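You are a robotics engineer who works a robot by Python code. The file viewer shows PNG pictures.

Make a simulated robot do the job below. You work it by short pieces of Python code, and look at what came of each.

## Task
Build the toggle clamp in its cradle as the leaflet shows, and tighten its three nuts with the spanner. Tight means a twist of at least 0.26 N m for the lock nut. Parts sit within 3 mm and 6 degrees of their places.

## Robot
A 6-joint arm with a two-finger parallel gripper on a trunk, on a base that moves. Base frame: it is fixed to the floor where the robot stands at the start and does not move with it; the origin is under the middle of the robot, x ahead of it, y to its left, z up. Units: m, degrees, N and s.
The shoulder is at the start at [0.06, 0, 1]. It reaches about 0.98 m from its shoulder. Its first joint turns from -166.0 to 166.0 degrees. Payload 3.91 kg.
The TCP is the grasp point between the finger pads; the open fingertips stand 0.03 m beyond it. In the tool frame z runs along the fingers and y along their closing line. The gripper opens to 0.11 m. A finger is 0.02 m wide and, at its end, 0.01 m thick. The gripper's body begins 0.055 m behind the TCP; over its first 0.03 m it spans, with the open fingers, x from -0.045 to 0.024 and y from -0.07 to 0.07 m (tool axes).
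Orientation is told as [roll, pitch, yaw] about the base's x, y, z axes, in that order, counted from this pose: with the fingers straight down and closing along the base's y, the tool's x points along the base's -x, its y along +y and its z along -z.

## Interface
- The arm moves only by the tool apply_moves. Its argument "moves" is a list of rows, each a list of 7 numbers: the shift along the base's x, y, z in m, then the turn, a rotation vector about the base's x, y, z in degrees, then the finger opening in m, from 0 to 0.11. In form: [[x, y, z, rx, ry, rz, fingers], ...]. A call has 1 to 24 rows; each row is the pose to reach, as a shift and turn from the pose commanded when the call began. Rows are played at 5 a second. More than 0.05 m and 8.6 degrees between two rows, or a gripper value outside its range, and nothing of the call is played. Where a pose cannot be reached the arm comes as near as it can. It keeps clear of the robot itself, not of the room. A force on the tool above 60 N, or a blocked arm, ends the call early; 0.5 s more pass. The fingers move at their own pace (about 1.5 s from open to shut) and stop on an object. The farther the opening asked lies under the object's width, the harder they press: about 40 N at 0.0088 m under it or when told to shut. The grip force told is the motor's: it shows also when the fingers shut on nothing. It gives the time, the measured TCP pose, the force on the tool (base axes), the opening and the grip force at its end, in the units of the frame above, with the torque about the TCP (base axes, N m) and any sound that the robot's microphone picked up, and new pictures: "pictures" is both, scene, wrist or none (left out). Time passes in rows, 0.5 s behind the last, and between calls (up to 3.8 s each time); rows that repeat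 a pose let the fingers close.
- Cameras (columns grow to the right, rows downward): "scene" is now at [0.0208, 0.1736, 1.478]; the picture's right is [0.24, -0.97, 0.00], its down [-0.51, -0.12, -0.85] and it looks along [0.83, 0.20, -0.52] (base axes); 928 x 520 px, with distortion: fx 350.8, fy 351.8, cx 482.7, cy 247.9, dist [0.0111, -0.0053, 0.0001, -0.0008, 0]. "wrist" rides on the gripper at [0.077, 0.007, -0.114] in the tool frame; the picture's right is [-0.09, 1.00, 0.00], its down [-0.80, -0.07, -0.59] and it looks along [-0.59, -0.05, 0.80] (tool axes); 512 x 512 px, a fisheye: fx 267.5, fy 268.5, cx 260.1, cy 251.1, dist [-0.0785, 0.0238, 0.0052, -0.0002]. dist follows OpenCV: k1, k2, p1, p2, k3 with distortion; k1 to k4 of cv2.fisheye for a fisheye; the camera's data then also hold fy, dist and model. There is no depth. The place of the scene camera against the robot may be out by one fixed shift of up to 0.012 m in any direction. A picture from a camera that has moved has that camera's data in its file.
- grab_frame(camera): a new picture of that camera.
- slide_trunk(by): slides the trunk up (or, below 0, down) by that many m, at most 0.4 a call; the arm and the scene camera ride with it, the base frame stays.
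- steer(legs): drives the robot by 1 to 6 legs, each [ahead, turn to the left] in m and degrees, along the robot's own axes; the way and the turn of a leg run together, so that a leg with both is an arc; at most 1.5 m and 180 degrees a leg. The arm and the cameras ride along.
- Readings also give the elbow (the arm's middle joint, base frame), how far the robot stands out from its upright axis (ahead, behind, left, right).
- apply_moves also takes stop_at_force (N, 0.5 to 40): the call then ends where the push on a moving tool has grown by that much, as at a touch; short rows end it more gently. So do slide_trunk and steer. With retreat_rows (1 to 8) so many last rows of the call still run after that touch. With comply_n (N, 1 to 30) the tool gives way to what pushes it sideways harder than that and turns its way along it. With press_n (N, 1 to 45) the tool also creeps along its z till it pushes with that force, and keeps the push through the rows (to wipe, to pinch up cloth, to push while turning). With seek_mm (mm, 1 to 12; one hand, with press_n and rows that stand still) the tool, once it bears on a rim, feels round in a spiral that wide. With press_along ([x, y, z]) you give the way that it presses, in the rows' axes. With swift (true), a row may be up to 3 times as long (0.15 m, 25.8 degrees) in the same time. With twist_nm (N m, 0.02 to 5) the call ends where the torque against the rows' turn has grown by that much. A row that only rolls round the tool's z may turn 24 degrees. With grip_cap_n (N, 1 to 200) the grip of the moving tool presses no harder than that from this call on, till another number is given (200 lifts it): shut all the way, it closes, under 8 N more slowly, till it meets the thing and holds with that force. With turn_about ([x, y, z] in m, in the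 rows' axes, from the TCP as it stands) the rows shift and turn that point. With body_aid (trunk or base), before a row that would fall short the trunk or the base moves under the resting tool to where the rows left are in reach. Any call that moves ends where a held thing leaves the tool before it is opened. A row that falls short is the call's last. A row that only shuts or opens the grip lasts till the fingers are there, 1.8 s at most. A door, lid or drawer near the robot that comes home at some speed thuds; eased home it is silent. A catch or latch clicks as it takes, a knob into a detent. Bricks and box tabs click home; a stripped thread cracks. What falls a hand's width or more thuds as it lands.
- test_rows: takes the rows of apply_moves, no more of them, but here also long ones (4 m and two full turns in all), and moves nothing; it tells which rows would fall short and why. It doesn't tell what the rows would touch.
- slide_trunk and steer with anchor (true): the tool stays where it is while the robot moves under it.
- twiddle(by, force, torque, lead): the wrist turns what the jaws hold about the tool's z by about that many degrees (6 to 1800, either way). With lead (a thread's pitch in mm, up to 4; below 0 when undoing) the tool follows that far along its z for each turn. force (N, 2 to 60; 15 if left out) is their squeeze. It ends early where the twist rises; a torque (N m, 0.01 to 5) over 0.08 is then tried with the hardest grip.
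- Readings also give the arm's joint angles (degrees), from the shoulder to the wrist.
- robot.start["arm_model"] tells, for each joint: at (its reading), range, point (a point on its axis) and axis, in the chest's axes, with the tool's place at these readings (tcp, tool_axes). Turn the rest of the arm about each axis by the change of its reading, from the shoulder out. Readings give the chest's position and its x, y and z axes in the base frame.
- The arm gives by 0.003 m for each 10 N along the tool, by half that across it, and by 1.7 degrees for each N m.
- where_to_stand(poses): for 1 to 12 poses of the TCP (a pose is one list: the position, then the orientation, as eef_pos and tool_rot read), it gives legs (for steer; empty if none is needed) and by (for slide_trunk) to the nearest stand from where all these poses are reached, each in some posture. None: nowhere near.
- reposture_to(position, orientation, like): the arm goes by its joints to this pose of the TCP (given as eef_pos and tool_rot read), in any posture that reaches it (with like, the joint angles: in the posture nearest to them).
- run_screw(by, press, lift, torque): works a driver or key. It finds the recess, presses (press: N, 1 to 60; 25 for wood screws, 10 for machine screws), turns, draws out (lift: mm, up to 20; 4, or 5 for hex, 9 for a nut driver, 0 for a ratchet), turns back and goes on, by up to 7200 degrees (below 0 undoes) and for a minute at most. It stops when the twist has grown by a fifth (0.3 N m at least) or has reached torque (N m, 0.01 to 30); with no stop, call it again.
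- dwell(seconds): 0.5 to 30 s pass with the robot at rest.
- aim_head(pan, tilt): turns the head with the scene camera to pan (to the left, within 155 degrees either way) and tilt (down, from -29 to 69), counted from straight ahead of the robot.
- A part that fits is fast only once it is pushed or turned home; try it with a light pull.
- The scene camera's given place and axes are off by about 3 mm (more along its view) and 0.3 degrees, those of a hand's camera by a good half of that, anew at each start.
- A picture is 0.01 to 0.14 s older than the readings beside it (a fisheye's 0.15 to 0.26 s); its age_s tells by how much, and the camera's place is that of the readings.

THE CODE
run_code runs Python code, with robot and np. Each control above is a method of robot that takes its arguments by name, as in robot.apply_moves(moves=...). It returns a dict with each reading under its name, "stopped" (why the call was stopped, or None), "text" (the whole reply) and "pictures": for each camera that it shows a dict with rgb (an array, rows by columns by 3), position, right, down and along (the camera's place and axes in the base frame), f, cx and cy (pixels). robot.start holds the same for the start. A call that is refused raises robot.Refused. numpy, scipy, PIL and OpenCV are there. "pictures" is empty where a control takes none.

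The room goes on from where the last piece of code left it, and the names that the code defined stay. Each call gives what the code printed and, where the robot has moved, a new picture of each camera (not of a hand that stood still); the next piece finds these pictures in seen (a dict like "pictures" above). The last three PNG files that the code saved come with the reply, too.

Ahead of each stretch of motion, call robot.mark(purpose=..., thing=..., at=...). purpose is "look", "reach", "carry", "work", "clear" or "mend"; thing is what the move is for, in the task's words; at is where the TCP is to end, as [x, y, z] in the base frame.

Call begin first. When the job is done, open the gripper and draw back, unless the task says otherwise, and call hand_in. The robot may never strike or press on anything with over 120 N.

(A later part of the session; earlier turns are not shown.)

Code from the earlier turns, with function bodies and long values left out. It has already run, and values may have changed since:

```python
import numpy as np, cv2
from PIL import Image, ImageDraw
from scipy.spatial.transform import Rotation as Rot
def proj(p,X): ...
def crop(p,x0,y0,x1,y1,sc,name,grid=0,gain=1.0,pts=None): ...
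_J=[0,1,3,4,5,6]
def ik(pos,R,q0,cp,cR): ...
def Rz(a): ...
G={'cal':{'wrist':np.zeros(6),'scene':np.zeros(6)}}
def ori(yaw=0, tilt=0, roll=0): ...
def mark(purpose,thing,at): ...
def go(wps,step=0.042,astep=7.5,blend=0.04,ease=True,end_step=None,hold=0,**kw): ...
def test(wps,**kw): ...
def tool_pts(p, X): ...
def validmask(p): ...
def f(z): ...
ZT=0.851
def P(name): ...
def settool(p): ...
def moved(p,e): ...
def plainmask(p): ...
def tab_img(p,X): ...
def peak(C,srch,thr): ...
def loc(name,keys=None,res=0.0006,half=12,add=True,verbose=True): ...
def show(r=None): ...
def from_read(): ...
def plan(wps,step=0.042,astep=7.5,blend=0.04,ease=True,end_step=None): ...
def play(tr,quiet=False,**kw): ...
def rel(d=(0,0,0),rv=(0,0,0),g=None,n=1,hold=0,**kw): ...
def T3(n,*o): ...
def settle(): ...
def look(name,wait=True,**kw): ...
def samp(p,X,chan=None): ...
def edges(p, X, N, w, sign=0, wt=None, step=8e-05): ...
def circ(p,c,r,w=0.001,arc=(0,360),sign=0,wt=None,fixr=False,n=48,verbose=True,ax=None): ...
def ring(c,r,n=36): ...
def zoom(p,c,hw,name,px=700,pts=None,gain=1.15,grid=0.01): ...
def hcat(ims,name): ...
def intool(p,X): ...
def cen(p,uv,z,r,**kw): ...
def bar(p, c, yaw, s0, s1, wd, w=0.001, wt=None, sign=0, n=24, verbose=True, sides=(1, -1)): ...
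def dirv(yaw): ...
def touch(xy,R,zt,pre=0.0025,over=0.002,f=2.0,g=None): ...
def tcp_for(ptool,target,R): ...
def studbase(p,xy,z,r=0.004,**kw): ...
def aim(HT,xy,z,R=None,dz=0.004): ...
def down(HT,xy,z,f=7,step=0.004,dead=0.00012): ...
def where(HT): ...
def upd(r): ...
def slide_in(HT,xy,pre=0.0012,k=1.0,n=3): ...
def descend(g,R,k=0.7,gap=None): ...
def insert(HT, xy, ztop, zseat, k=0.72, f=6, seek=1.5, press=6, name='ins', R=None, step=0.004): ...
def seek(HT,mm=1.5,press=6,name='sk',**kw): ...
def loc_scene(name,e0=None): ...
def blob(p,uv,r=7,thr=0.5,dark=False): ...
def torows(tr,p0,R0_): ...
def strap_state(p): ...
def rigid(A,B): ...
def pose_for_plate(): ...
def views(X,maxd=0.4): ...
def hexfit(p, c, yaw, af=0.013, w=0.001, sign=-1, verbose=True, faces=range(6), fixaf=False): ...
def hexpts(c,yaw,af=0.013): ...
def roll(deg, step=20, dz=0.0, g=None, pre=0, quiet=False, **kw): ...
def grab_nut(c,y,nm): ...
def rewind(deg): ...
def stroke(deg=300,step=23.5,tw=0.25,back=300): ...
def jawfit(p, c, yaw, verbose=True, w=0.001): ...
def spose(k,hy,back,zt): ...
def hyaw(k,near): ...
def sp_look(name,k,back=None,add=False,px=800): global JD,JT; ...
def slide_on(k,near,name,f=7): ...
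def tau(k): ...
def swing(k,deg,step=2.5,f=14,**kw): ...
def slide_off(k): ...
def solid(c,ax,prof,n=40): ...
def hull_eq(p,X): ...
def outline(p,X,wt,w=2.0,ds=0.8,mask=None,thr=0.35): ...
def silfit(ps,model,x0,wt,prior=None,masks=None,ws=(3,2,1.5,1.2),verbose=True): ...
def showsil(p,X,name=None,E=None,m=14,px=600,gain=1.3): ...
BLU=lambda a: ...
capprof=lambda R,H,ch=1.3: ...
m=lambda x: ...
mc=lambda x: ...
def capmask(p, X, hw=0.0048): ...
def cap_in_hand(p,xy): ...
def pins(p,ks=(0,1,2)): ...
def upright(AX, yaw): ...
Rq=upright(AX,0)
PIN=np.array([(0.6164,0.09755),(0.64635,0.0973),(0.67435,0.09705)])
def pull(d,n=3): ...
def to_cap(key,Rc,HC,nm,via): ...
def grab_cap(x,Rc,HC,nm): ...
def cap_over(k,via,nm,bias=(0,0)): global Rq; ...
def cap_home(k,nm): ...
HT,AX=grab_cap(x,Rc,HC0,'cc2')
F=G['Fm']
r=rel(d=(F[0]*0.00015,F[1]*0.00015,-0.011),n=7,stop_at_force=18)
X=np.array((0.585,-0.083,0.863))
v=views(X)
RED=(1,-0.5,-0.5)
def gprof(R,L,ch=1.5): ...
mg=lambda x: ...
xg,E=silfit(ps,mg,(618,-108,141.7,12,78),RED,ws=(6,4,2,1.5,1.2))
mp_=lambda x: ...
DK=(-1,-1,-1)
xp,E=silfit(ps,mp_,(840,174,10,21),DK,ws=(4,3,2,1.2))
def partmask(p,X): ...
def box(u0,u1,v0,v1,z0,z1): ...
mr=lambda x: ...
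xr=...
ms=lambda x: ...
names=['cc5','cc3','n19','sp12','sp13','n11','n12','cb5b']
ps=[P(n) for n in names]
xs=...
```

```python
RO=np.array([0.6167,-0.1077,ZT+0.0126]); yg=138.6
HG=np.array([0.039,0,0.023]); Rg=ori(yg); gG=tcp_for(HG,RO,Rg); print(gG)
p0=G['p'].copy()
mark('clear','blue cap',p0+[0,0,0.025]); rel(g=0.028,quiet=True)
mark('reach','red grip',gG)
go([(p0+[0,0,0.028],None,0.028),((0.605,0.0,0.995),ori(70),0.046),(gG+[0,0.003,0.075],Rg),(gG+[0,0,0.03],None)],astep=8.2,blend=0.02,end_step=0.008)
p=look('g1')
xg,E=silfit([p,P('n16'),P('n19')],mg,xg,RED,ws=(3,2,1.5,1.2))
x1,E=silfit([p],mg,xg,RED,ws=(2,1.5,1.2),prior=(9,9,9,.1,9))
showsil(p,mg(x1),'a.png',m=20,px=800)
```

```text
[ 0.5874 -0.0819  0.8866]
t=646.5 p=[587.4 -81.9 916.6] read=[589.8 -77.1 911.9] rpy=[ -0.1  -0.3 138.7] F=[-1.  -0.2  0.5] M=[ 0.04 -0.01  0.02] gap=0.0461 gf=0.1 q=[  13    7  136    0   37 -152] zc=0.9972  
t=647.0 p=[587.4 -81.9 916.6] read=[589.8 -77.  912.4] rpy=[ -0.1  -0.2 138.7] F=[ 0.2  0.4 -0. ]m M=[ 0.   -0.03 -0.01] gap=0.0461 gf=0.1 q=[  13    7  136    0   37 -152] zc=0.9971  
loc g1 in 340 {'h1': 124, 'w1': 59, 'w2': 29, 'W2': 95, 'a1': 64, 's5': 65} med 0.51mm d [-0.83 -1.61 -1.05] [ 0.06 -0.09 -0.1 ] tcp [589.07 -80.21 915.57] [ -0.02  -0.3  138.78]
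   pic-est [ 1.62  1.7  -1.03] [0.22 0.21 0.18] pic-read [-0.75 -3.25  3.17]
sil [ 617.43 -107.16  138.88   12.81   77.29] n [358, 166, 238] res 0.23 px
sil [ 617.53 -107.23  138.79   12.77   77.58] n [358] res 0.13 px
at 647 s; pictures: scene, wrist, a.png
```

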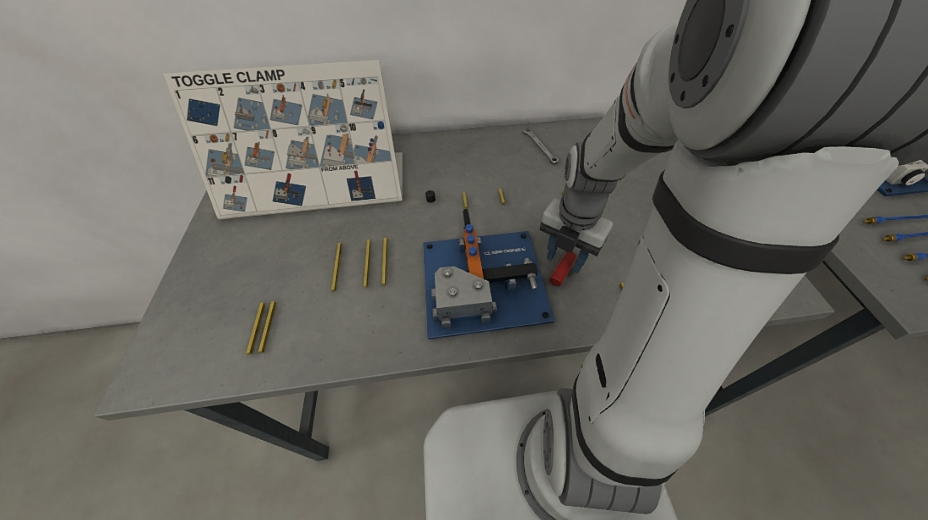

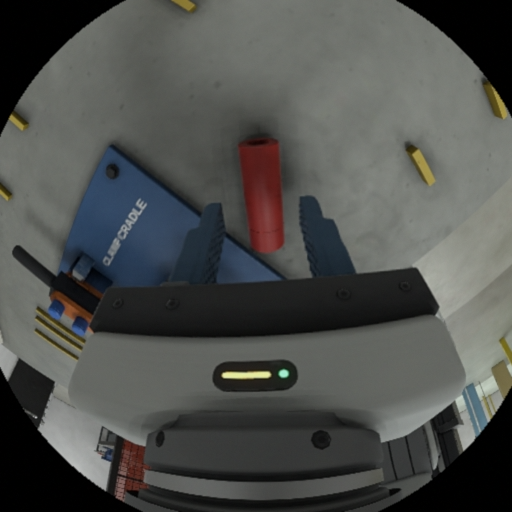

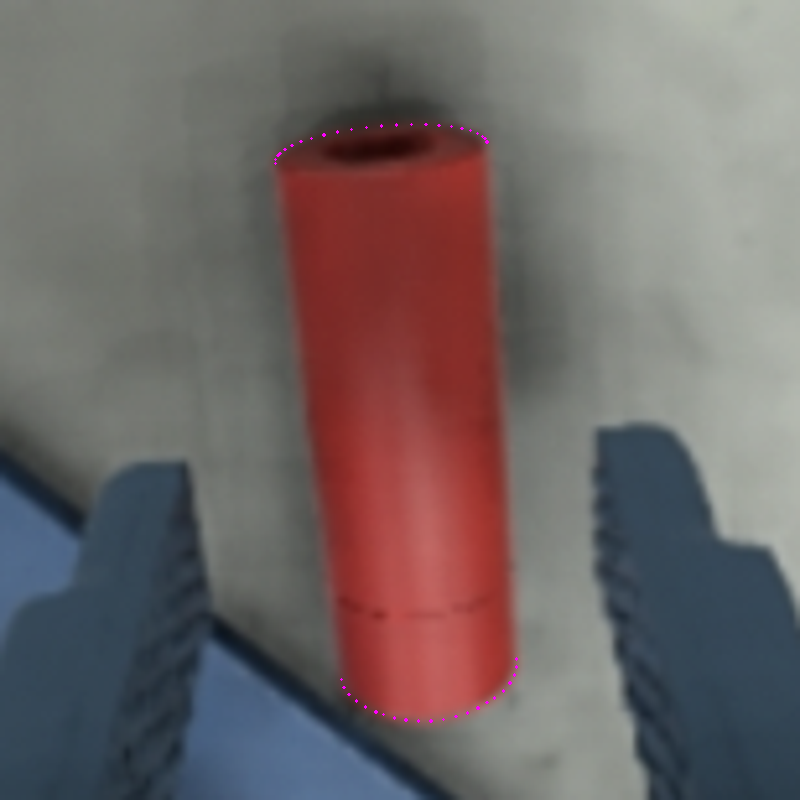

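```python
RO=np.array([x1[0]*1e-3,x1[1]*1e-3,ZT+0.0128]); yg=x1[2]; Rg=ori(yg); gG=tcp_for(HG,RO,Rg)
descend(gG,Rg,k=0.75,gap=0.036)
rel(g=0.0,quiet=True)
p=look('g2',add=False)
x2,E=silfit([p],mg,x1,RED,ws=(3,2,1.5,1.2),prior=(9,9,9,.1,.2))
HO=intool(p,np.array([x2[0]*1e-3,x2[1]*1e-3,ZT+x2[3]*1e-3])); AG=dirv(x2[2])@p['tR']; print(HO*1e3,AG)
showsil(p,mg(x2),'a.png',m=20,px=800)
```

```text
t=648.3 p=[588.4 -81.2 886.8] read=[590.5 -80.2 884.5] rpy=[  0.3   0.  138.7] F=[ 0.4  0.2 -0.3] M=[ 0.01 -0.    0.03] gap=0.0359 gf=0.1 q=[  13   11  137   -1   32 -151] zc=0.9971  
t=649.6 p=[588.4 -81.2 886.8] read=[590.4 -80.2 884.4] rpy=[  0.3   0.  138.7] F=[-0.3 -0.1  0.2]m M=[0.02 0.04 0.02] gap=0.0246 gf=40.1 q=[  13   11  137   -1   32 -151] zc=0.9971  
loc g2 in 462 {'h1': 113, 'g1': 320, 'W2': 71, 'w1': 47, 'w2': 25, 's5': 9} med 0.36mm d [-2.03 -0.66 -1.09] [ 0.02 -0.15 -0.1 ] tcp [589.01 -81.1  886.82] [  0.39  -0.04 138.77]
   pic-est [0.6  0.1  0.02] [-0.27  0.29 -0.02] pic-read [-1.39 -0.93  2.42]
sil [ 617.88 -106.68  138.84   12.86   77.24] n [407] res 0.16 px
[38.5812  0.0501 22.9308] [-1.      0.0011  0.0007]
at 650 s; pictures: scene, wrist, a.png
```

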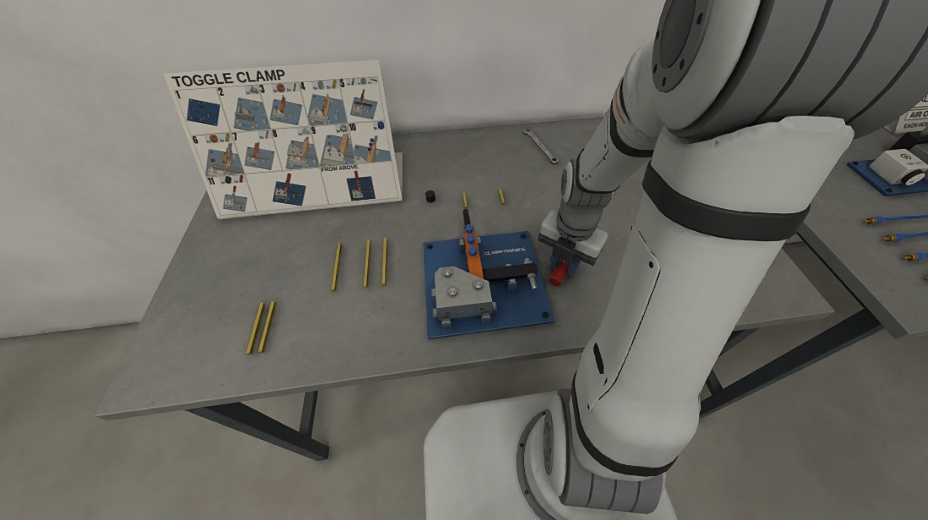

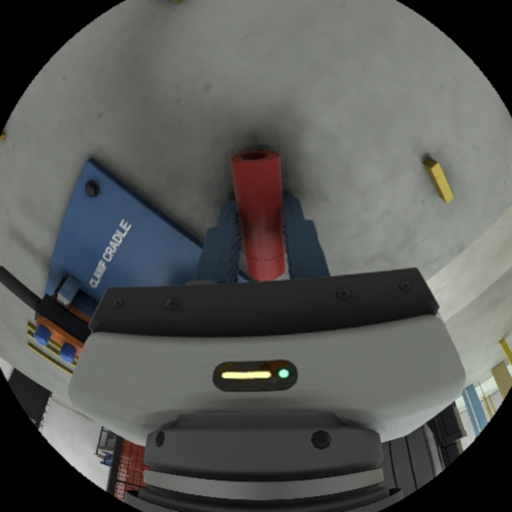

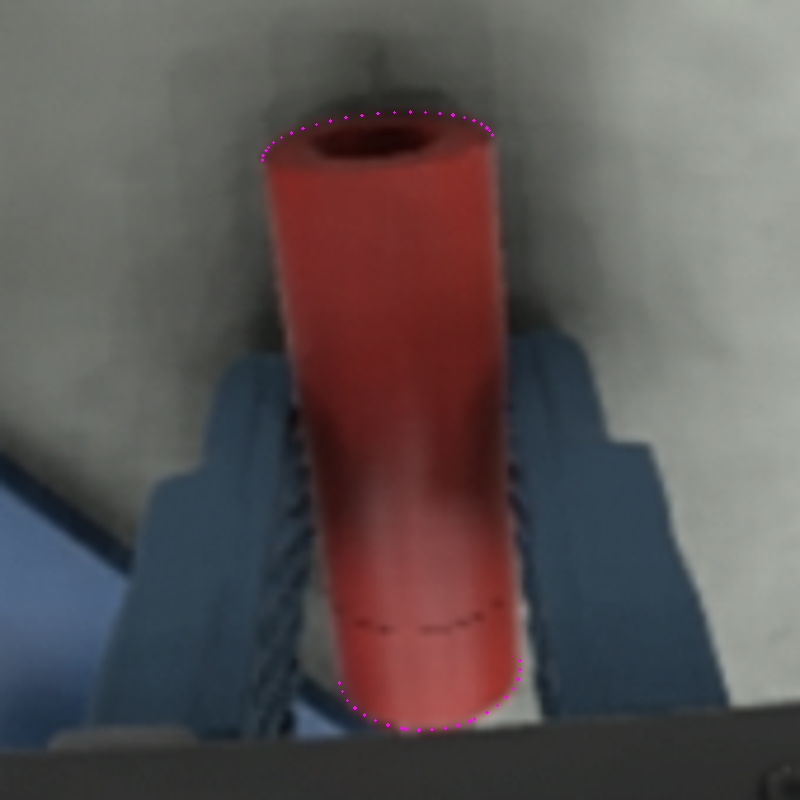

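```python
HO=np.array([0.0386,0.00005,0.0231]); ROD=np.array([0.7478,0.0966,0.896]); Rr=ori(-0.5)
tg=tcp_for(HO,ROD+[0.011,0,0],Rr)
mark('carry','red grip',tcp_for(HO,ROD-[0.057,0,0],Rr))
p0=G['p'].copy()
go([(p0+[0.003,-0.003,0.035],None),((0.71,-0.04,0.965),ori(65)),(tg+[0.008,-0.012,0.022],Rr),(tg,None)],astep=8.2,blend=0.025,end_step=0.005)
def glook(name,fit=True):
    p=look(name,add=False); o=where(HO); print('bore',np.round(o*1e3,2))
    mgi=lambda x: solid(tool_pts(p,np.array([x[0],x[1],HO[2]*1e3])*1e-3),p['tR']@Rz(x[2])@np.array([-1,0,0.]),gprof(12.86,77.3))
    x,E=silfit([p],mgi,(HO[0]*1e3,HO[1]*1e3,0),RED,ws=(2,1.5,1.2))
    if fit:
        m=lambda x: mr((x[0],x[1],896,x[2],x[3]))
        xr,E=silfit([p],m,(747.8,96.6,6.2,-0.5),DK,masks=[partmask(p,box(705,min(755,o[0]*1e3-8),85,109,885,907))],ws=(3,2,1.5,1.2),prior=(2,9,2,1))
    else: xr=None
    crop(p,190,30,330,240,5,'a.png',gain=1.3,pts=np.vstack([hull_eq(p,mgi(x))[0]]+([hull_eq(p,m(xr))[0]] if fit else [])))
    return p,xr
p,xr=glook('g3')
```

```text
t=654.6 p=[797.4  96.2 919.1] read=[797.3  96.8 916.2] rpy=[-0.2  0.3 -0.4] F=[-0.8 -0.2 -0.6] M=[-0.01  0.    0.01] gap=0.0246 gf=40.2 q=[-10  30  98   0  52  11] zc=0.9971  
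t=655.1 p=[797.4  96.2 919.1] read=[797.5  96.7 916.4] rpy=[-0.1  0.3 -0.3] F=[ 0.2  0.2 -0.6]m M=[-0.02 -0.    0.  ] gap=0.0246 gf=40.2 q=[-10  30  98   0  52  11] zc=0.9972  
loc g3 in 502 {'c3': 264, 'c0': 245, 'n9': 29, 's5': 41, 'h3': 4} med 0.36mm d [-1.88 -1.91  0.29] [ 0.04 -0.01 -0.19] tcp [794.62  95.31 919.89] [-0.19  0.26 -0.43]
   pic-est [-2.78 -0.9   0.79] [-0.19  0.26  0.07] pic-read [-2.84 -1.39  3.49]
bore [755.92  95.58 896.96]
sil [38.7  -0.01 -0.2 ] n [409] res 0.15 px
sil [747.8   97.82   6.73  -0.4 ] n [220] res 0.12 px
at 655 s; pictures: scene, wrist, a.png
```

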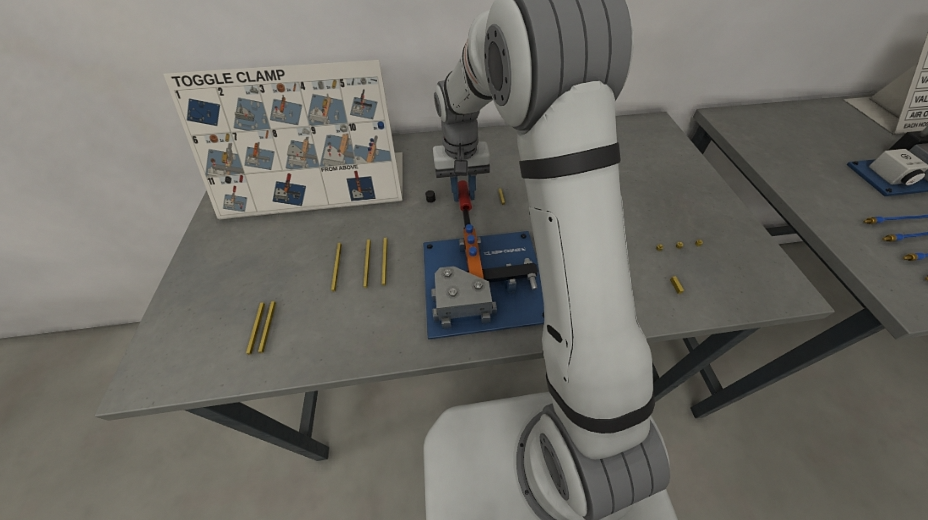

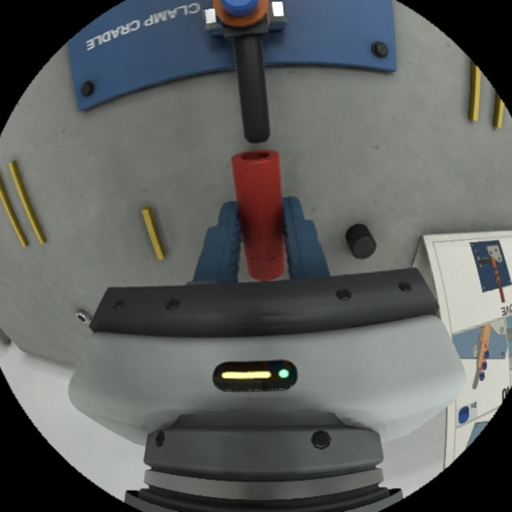

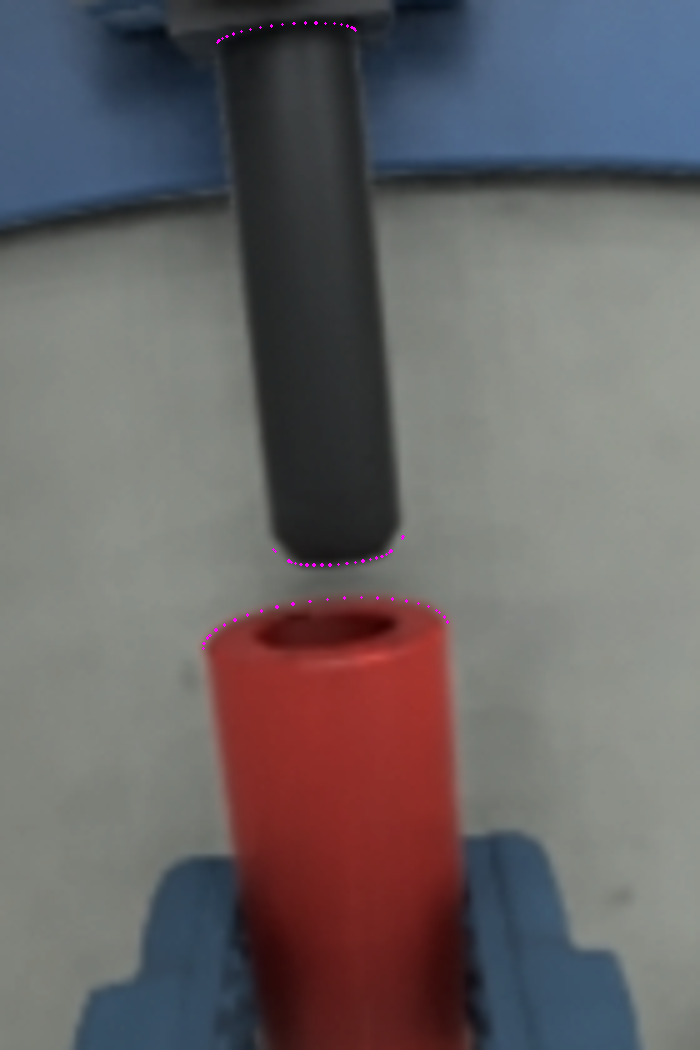

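```python
ROD=np.array([0.7478,0.0978,0.8959]); Rr=ori(-0.3); dr=-dirv(-0.4)
o=where(HO); a=tcp_for(HO,ROD-dr*0.004,Rr); a[1]-=0.0003
go([(a,Rr),(a+dr*0.024,None)],step=0.004,astep=1,blend=0.001,ease=False,stop_at_force=6)
p,_=glook('g4',False)
```

```text
t=657.1 p=[766.4  97.4 919. ] read=[769.9 100.1 917.2] rpy=[-0.3 -0.3 -0.3] F=[-0.3 -0.4  0.3] M=[0.01 0.01 0.  ] gap=0.0246 gf=39.9 q=[-11  27 104   0  49  12] zc=0.9971  
t=657.6 p=[766.4  97.4 919. ] read=[770.1  99.7 917.5] rpy=[-0.3 -0.3 -0.3] F=[ 0.2 -0.2 -0.5]m M=[ 0.02 -0.02  0.01] gap=0.0246 gf=40.2 q=[-11  27 104   0  49  12] zc=0.9971  
loc g4 in 577 {'c0': 313, 'c3': 280, 'n9': 31, 's5': 22, 'h3': 17, 'cr1': 4} med 0.39mm d [-1.44 -1.23 -0.9 ] [-0.02  0.08 -0.17] tcp [766.64  97.71 920.05] [-0.26 -0.23 -0.44]
   pic-est [0.24 0.32 1.05] [-0.26 -0.22 -0.14] pic-read [-3.49 -2.01  2.55]
bore [728.13  97.95 896.79]
sil [38.64  0.01 -0.2 ] n [374] res 0.14 px
at 658 s; pictures: scene, wrist, a.png
```

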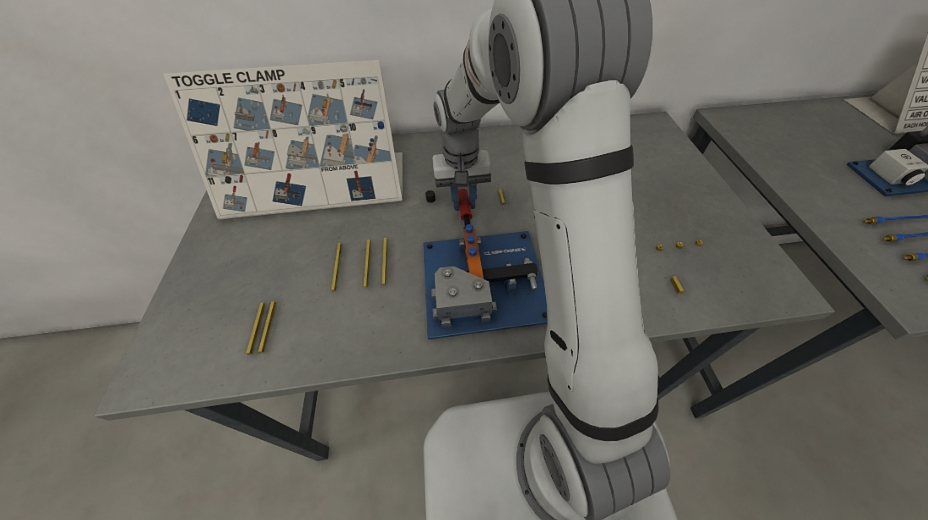

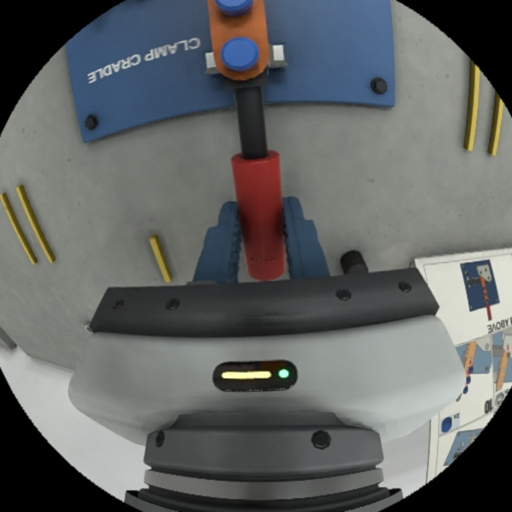

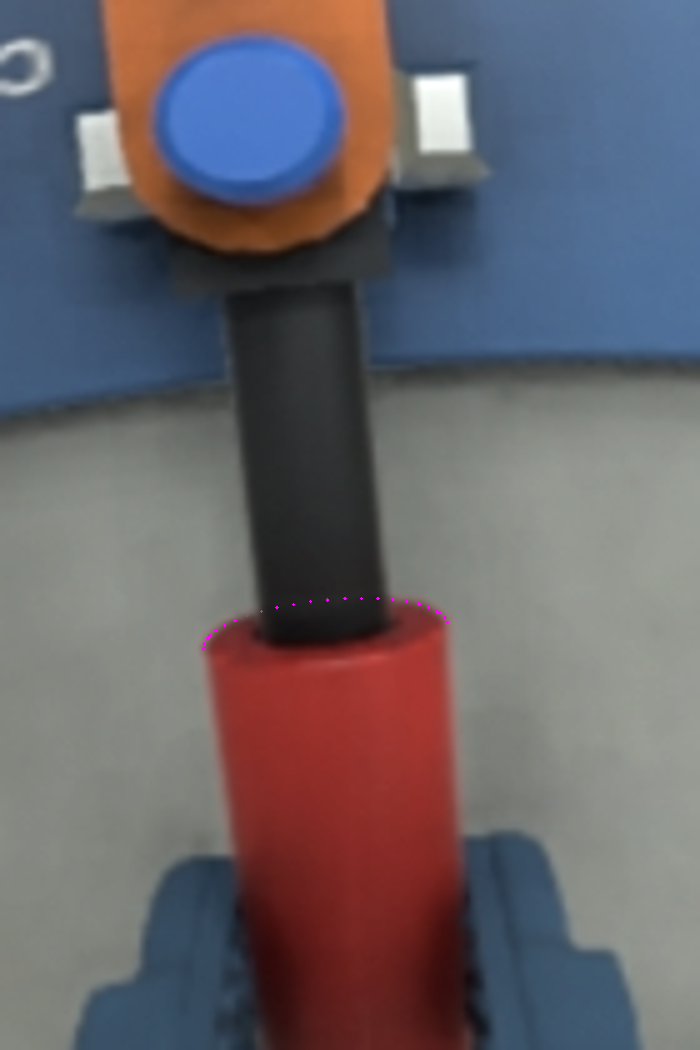

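```python
mark('work','red grip',tcp_for(HO,(0.690,0.098,0.896),Rr))
r=rel(d=dr*0.046+[0,0,-0.0003],n=12,stop_at_force=22)
p,_=glook('g5',False)
```

```text
t=660.4 p=[720.6  98.  919.7] read=[732.1  98.5 916.8] rpy=[ 0.  -0.9 -0.3] F=[19.1 -1.5  0.8] M=[ 0.04 -0.23  0.05] gap=0.0246 gf=39.9 q=[-12  22 112   0  45  13] zc=0.9972  ['heard: snap']
t=660.9 p=[720.6  98.  919.7] read=[732.   98.6 916.7] rpy=[ 0.1 -1.  -0.5] F=[19.4 -1.6  1.4]m M=[-0.06 -0.27  0.17] gap=0.0246 gf=40.3 q=[-12  22 112   0  45  13] zc=0.9972  
loc g5 in 631 {'c0': 379, 'h3': 114, 'a3': 49, 'cr1': 25, 'c3': 145, 's5': 14} med 0.39mm d [-1.4  -1.02 -0.81] [-0.17  0.07 -0.07] tcp [728.83  97.88 919.57] [-0.05 -1.1  -0.36]
   pic-est [ 8.19 -0.15 -0.17] [ 0.21 -0.87  0.08] pic-read [-3.15 -0.67  2.87]
bore [690.68  98.15 895.74]
sil [38.81  0.05 -0.09] n [360] res 0.17 px
at 661 s; pictures: scene, wrist, a.png
```

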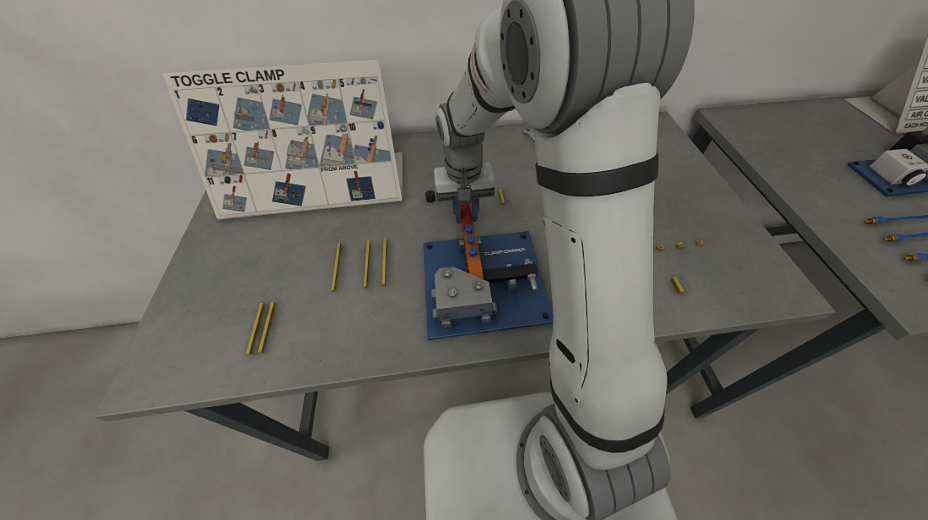

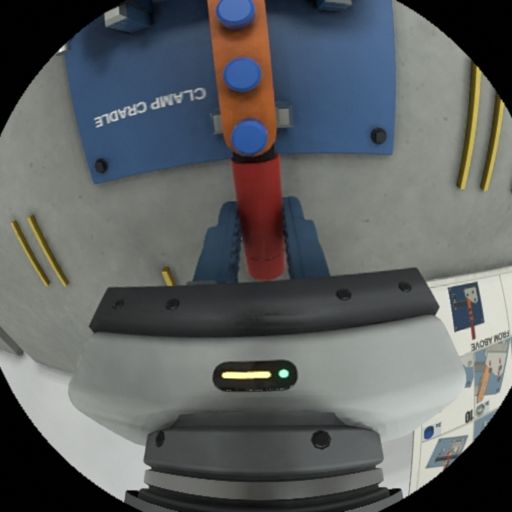

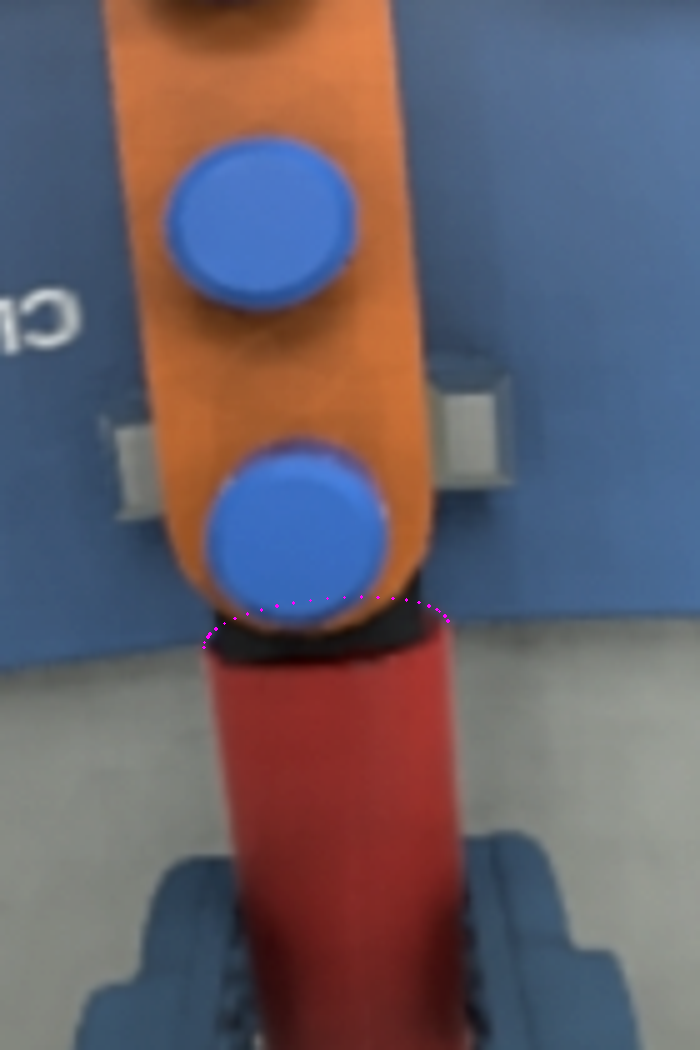

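```python
pa=G['p'].copy()
r=pull(-dr*0.0098,n=4)
G['p']=pa-dr*0.0016; G['R']=Rr
```

```text
t=662.2 p=[738.6  97.8 919.6] read=[732.3  98.5 916.6] rpy=[ 0.3 -0.3 -0.5] F=[-2.7 -0.5  3.2]m M=[ 0.13 -0.2   0.15] gap=0.0246 gf=39.7 q=[-12  23 111   0  46  12] zc=0.9973  
moved [ 0.3 -0.1 -0.1]
at 662 s; pictures: scene, wrist
```

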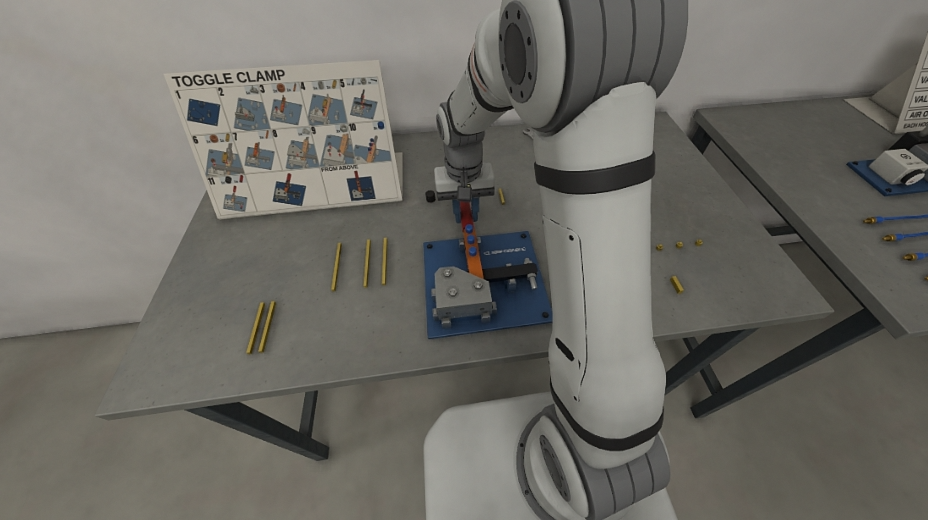

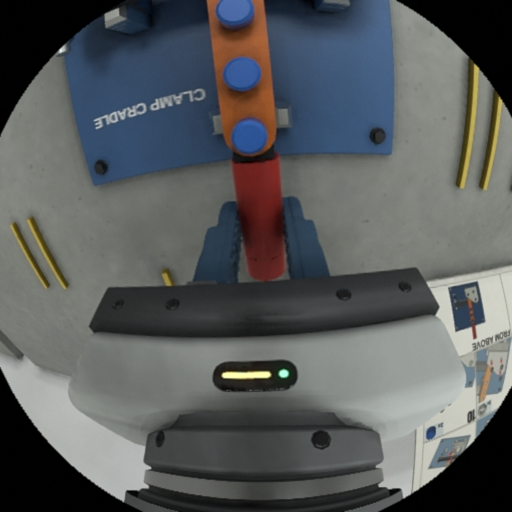

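```python
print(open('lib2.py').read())
PADB=np.array([0.84045,0.17287,ZT]); SPN=np.array([0.531,-0.0042,0.896])
Rx=lambda a:Rot.from_euler('x',a,degrees=True).as_matrix()
def padHT(a,zc=0.023,hc=0.012):
    h=np.array([np.sin(np.radians(a)),0,np.cos(np.radians(a))]); return np.array([0,0,zc])+h*hc,h
def Rplace(a,g): return Rx(g)@(ori(0,90+a) if a<0 else ori(180,a-90))
LIM=np.array(robot.start['arm_model']['range'])
def iks(pos,R,cp,seeds=None):
    out=[]
    for s in seeds or [[0,20,0,120,0,40,0],[0,20,0,120,0,-30,0],[0,20,0,120,80,40,-80],[0,20,0,120,-80,40,80],[0,20,0,120,80,40,100],[0,20,0,120,-80,40,-100],[0,20,0,120,80,-40,100],[0,20,0,120,-80,-40,-100]]:
        q,e=ik(pos,R,np.array(s,float),cp,G['cR'])
        if e<0.001 and (q>=LIM[:,0]-1e-6).all() and (q<=LIM[:,1]+1e-6).all() and not any(np.abs(q-o).max()<2 for o in out): out.append(q)
    return [list(map(int,np.round(q[_J]))) for q in out]
print(G['cp'])
for a in(-45,-55,50):
    H,h=padHT(a)
    for psi in((-90,-60,-30) if a<0 else (30,60,90,120)):
        R=ori(psi,a); print('pick',a,psi,iks(tcp_for(H,PADB,R),R,G['cp']))
    for d,dz in((0,-0.2),(0.15,0),(0.25,0),(0.25,-0.1),(0.35,0)):
        for g in(0,30):
            R=Rplace(a,g); print('  place',a,'back',d,'dz',dz,'roll',g,iks(tcp_for(H,SPN,R),R,G['cp']+[-d,0,dz]))
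```

```text
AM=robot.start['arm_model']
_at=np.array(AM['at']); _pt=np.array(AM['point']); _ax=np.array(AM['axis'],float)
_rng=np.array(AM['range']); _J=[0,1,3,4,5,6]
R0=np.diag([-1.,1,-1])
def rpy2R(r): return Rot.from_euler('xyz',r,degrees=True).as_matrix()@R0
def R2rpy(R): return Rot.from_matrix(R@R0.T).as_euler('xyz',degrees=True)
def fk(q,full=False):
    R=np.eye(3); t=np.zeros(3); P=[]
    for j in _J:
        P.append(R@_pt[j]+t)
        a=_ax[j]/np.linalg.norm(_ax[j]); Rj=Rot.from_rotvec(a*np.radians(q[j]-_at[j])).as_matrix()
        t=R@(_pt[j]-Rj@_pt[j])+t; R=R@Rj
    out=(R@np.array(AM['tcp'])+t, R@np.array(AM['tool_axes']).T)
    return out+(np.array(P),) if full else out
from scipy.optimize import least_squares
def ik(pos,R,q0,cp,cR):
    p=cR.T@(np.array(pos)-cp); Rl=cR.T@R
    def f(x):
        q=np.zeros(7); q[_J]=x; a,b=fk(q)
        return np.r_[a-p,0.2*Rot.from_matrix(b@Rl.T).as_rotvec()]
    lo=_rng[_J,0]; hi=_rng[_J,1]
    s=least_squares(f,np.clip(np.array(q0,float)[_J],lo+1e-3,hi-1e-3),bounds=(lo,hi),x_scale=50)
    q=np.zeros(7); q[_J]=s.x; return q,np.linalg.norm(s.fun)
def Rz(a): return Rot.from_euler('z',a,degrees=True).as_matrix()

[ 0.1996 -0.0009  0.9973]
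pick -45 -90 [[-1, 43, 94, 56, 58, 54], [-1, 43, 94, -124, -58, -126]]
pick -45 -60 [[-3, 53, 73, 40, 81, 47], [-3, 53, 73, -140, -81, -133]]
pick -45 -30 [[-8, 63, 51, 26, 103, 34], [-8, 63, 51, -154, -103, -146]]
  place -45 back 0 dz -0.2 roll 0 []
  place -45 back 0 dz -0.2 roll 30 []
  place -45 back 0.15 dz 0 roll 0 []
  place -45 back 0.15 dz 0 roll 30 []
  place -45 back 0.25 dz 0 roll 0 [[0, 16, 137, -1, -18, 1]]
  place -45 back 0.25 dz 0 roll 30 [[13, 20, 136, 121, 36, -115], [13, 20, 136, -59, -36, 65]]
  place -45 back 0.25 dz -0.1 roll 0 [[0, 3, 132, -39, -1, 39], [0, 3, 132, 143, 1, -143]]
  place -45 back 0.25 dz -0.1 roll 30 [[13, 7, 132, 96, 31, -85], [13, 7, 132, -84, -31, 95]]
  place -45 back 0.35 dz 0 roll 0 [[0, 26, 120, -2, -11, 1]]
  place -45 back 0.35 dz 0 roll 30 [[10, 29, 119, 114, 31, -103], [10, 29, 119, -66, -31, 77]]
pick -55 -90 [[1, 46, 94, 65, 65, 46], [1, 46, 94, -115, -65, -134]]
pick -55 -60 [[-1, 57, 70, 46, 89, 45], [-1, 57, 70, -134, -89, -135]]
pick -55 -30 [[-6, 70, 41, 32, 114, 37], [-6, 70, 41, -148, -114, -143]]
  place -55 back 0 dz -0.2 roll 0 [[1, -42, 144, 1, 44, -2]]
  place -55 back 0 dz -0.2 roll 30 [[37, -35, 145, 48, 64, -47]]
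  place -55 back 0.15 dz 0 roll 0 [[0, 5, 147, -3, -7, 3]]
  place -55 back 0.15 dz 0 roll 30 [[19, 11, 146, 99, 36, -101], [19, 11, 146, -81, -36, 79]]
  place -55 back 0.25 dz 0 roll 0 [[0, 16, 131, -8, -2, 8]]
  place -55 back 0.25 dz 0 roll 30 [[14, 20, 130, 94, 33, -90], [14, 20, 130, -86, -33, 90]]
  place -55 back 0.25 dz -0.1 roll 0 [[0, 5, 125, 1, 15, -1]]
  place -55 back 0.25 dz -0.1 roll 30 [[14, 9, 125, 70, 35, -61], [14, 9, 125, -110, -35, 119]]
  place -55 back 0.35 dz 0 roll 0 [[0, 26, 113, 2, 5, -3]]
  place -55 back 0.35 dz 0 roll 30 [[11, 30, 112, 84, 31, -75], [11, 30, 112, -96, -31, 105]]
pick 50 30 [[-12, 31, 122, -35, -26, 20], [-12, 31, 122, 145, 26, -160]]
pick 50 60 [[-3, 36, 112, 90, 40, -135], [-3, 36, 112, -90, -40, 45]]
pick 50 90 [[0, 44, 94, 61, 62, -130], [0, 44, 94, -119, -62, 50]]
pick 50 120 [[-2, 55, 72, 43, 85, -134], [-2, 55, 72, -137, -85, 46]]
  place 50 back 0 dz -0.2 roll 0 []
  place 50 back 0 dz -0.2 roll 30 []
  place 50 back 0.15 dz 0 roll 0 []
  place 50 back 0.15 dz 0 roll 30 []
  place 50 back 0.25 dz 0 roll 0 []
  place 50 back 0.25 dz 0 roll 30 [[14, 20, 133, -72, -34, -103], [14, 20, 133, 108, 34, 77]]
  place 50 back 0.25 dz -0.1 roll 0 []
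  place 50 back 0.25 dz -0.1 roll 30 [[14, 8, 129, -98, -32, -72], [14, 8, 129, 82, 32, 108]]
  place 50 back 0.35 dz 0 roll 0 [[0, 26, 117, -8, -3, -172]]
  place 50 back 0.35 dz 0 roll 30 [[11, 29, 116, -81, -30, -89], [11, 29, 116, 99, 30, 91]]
at 662 s; pictures: none, as the robot has not moved
```

```python
def gridbox(x,y,z,st=0.008):
    f=lambda a:np.linspace(a[0],a[1],max(2,int((a[1]-a[0])/st)+1)); return np.stack(np.meshgrid(f(x),f(y),f(z)),-1).reshape(-1,3)
def handpts(g):
    return {'fing':np.vstack([gridbox((-.01,.01),sorted((s*g/2,s*(g/2+.011))),(0.005,.0316),.005) for s in(1,-1)]+[gridbox((-.012,.012),sorted((s*g/2,s*(g/2+.024))),(-.055,.005)) for s in(1,-1)]),
            'body':np.vstack([gridbox((-.045,.024),(-.07,.07),(-.085,-.055)),gridbox((-.05,.05),(-.075,.075),(-.13,-.085)),gridbox((-.055,.055),(-.055,.055),(-.26,-.13),.015)]),
            'cam':gridbox((.055,.112),(-.02,.035),(-.15,-.095))}
OBS={'table':(420,1120,-600,750,700,851),'plate':(481,703,-35,195,851,860),'base':(497,596,70,182,851,926),'handle':(590,692,80,116,851,926),'grip':(690,769,84,111,883,909),'arm':(561,596,-21,90,851,903),'posts':(550,596,26,39,851,898),'spindle':(531,605,-12,4,888,904),'leaflet':(843,1100,238,660,851,1110),'wall':(1145,1200,-900,900,0,2000),'rod':(788,855,82,96,851,858)}
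def clear(tr,skip=()):
    best={}
    for i,(p,R,g) in enumerate(tr):
        for k,X in handpts(max(g,0.02)).items():
            W=(X@R.T+p)*1e3
            for n,b in OBS.items():
                if n in skip: continue
                lo=np.array(b[0::2]);hi=np.array(b[1::2]); d=np.linalg.norm(np.maximum(0,np.maximum(lo-W,W-hi)),axis=1).min()
                if d<best.get((k,n),(99e9,))[0]: best[(k,n)]=(round(float(d),1),i)
    print(sorted([(v,k) for k,v in best.items()])[:8])
aP=-55; hP=np.array([np.sin(np.radians(aP)),0,np.cos(np.radians(aP))]); HPd=np.array([-0.002,0,0.025])+0.014*hP
R1=ori(-65,aP); gP=tcp_for(HPd,PADB,R1); print(HPd,gP)
p0=G['p'].copy()
wpP=[(p0+[0,0,0.04],None,0.038),((0.80,0.125,0.985),ori(-33,-27)),(gP+[0,0,0.06],R1),(gP+[0,0,0.026],None)]
test(wpP+[(gP,None)],astep=8.2,blend=0.02); clear(plan(wpP+[(gP,None)],astep=8.2,blend=0.02)[3:])
for d in(0.22,0.24,0.26):
  for g in (15,22):
    R2_=Rplace(aP,g); print(d,g,[iks(tcp_for(HPd,SPN+o,R2_),R2_,G['cp']+[-d,0,0])[:2] for o in([-0.035,0,0.05],[-0.035,0,0],[0.014,0,0])])
R2_=Rplace(aP,20); clear([(tcp_for(HPd,SPN+o,R2_),R2_,0.036) for o in([-0.035,0,0.05],[-0.035,0,0],[0.014,0,0])])
Image.fromarray(P('n11')['rgb']).resize((900,900)).save('a.png')
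```

```text
[-0.0135  0.      0.033 ] [0.8486 0.1553 0.881 ]
rows 15 ik err 0.0000 end [-1. 54. 74. 48. 85. 46.] min [-12.  20.  73.   0.  49.  12.] max [ -1.  54. 110.  48.  89.  49.]
every row is in reach
[((3.7, 11), ('fing', 'table')), ((17.9, 11), ('body', 'rod')), ((24.7, 11), ('body', 'table')), ((27.6, 0), ('fing', 'grip')), ((31.8, 11), ('fing', 'rod')), ((34.8, 11), ('body', 'grip')), ((41.3, 9), ('fing', 'leaflet')), ((47.4, 0), ('fing', 'handle'))]
0.22 15 [[[9, 3, 139, 77, 18, -76], [9, 3, 139, -103, -18, 104]], [[9, 10, 142, 107, 19, -107], [9, 10, 142, -73, -19, 73]], [[8, 15, 134, 100, 17, -99], [8, 15, 134, -80, -17, 81]]]
0.22 22 [[[13, 4, 139, 82, 26, -80], [13, 4, 139, -98, -26, 101]], [[13, 11, 142, 102, 26, -102], [13, 11, 142, -78, -26, 78]], [[11, 16, 134, 97, 25, -95], [11, 16, 134, -83, -25, 85]]]
0.24 15 [[[9, 5, 136, 76, 18, -74], [9, 5, 136, -104, -18, 106]], [[9, 12, 139, 105, 18, -104], [9, 12, 139, -75, -18, 76]], [[8, 17, 131, 97, 17, -95], [8, 17, 131, -83, -17, 85]]]
0.24 22 [[[12, 6, 136, 81, 25, -78], [12, 6, 136, -99, -25, 102]], [[12, 13, 138, 100, 26, -99], [12, 13, 138, -80, -26, 81]], [[11, 18, 131, 95, 24, -92], [11, 18, 131, -85, -24, 88]]]
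0.26 15 [[[8, 7, 133, 74, 18, -71], [8, 7, 133, -106, -18, 109]], [[8, 14, 136, 102, 17, -101], [8, 14, 136, -78, -17, 79]], [[7, 19, 128, 92, 17, -90], [7, 19, 128, -88, -17, 90]]]
0.26 22 [[[12, 9, 133, 79, 25, -76], [12, 9, 133, -101, -25, 104]], [[12, 15, 135, 98, 25, -96], [12, 15, 135, -82, -25, 84]], [[10, 20, 127, 92, 24, -89], [10, 20, 127, -88, -24, 91]]]
[((7.6, 2), ('fing', 'spindle')), ((11.5, 2), ('fing', 'posts')), ((14.5, 2), ('fing', 'plate')), ((19.7, 2), ('fing', 'arm')), ((23.5, 1), ('fing', 'table')), ((37.6, 2), ('fing', 'base')), ((59.0, 2), ('body', 'base')), ((68.6, 2), ('body', 'table'))]
at 662 s; pictures: scene, wrist, a.png
```

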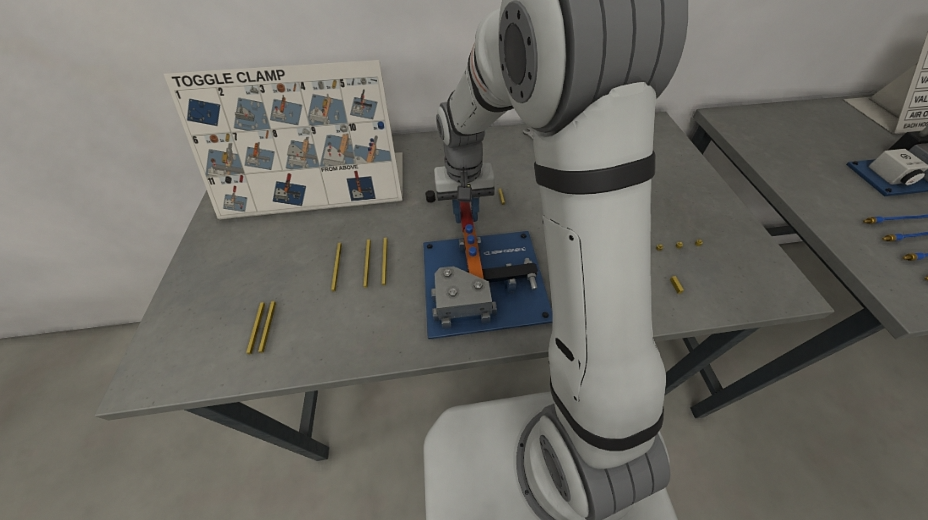

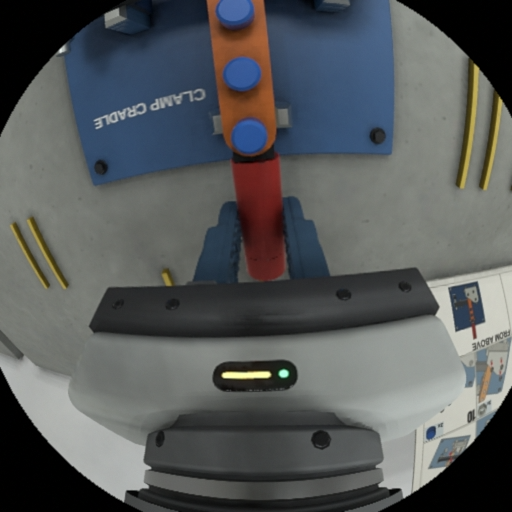

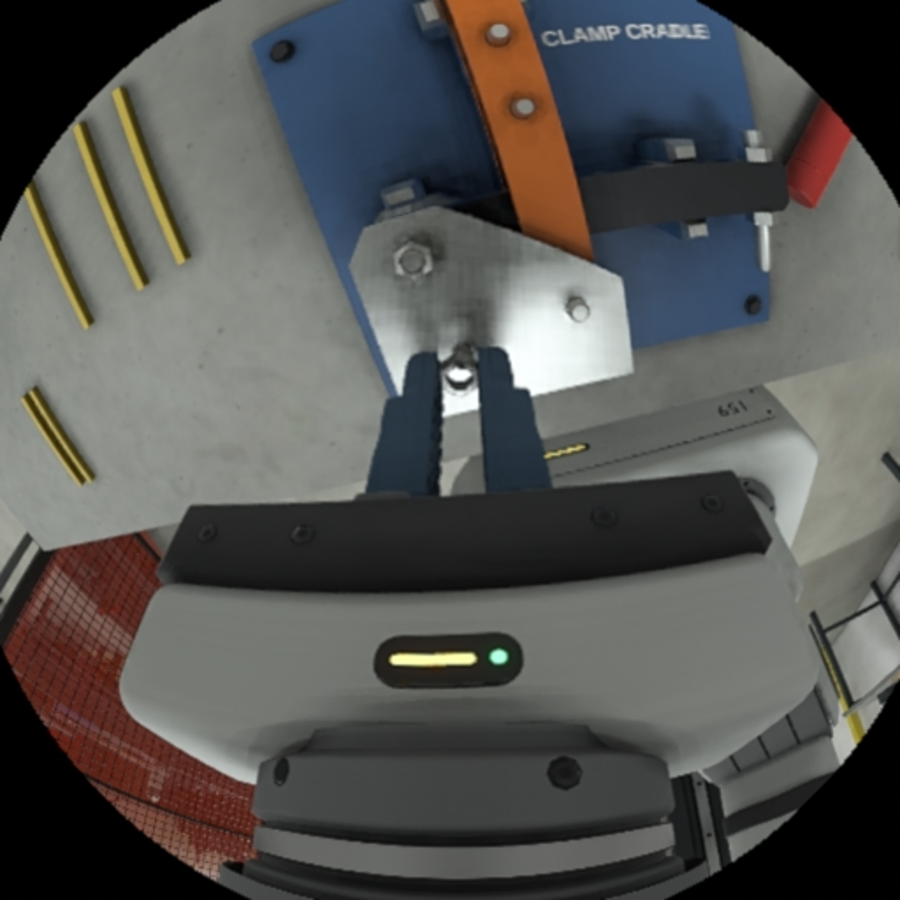

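```python
mark('clear','red grip',p0+[0,0,0.035]); rel(g=0.038,quiet=True)
mark('reach','rubber pad',gP)
go(wpP,astep=8.2,blend=0.02,end_step=0.008)
p=look('d1')
x,E=silfit([p],mp_,xp,DK,ws=(4,3,2,1.2),prior=(9,9,.3,.3))
showsil(p,mp_(x),'a.png',m=30,gain=1.6)
```

```text
t=667.0 p=[848.6 155.3 907. ] read=[853.7 156.9 901.3] rpy=[ -0.6  55.1 -65.3] F=[ 0.3 -0.1  0.2] M=[ 0.02  0.   -0.02] gap=0.0384 gf=0.1 q=[-1 53 73 48 87 48] zc=0.9978  
t=667.5 p=[848.6 155.3 907. ] read=[853.5 156.9 901.5] rpy=[ -0.4  54.9 -65.3] F=[-0.1 -0.2  0.1]m M=[-0.02 -0.03  0.03] gap=0.0384 gf=0.1 q=[-1 53 73 48 87 48] zc=0.9977  
loc d1 in 118 {'k1': 18, 'm1': 50, 's5': 31, 'm2': 13, 'v1': 18, 'c1': 1} med 0.41mm d [-3.92  0.37 -1.3 ] [0.03 0.02 0.08] tcp [849.74 154.4  904.28] [ -0.22  54.82 -65.09]
   pic-est [ 1.12 -0.94 -2.7 ] [-0.21  0.04  0.08] pic-read [-3.74 -2.53  2.78]
sil [839.67 173.67  10.72  21.55] n [123] res 0.10 px
at 667 s; pictures: scene, wrist, a.png
```

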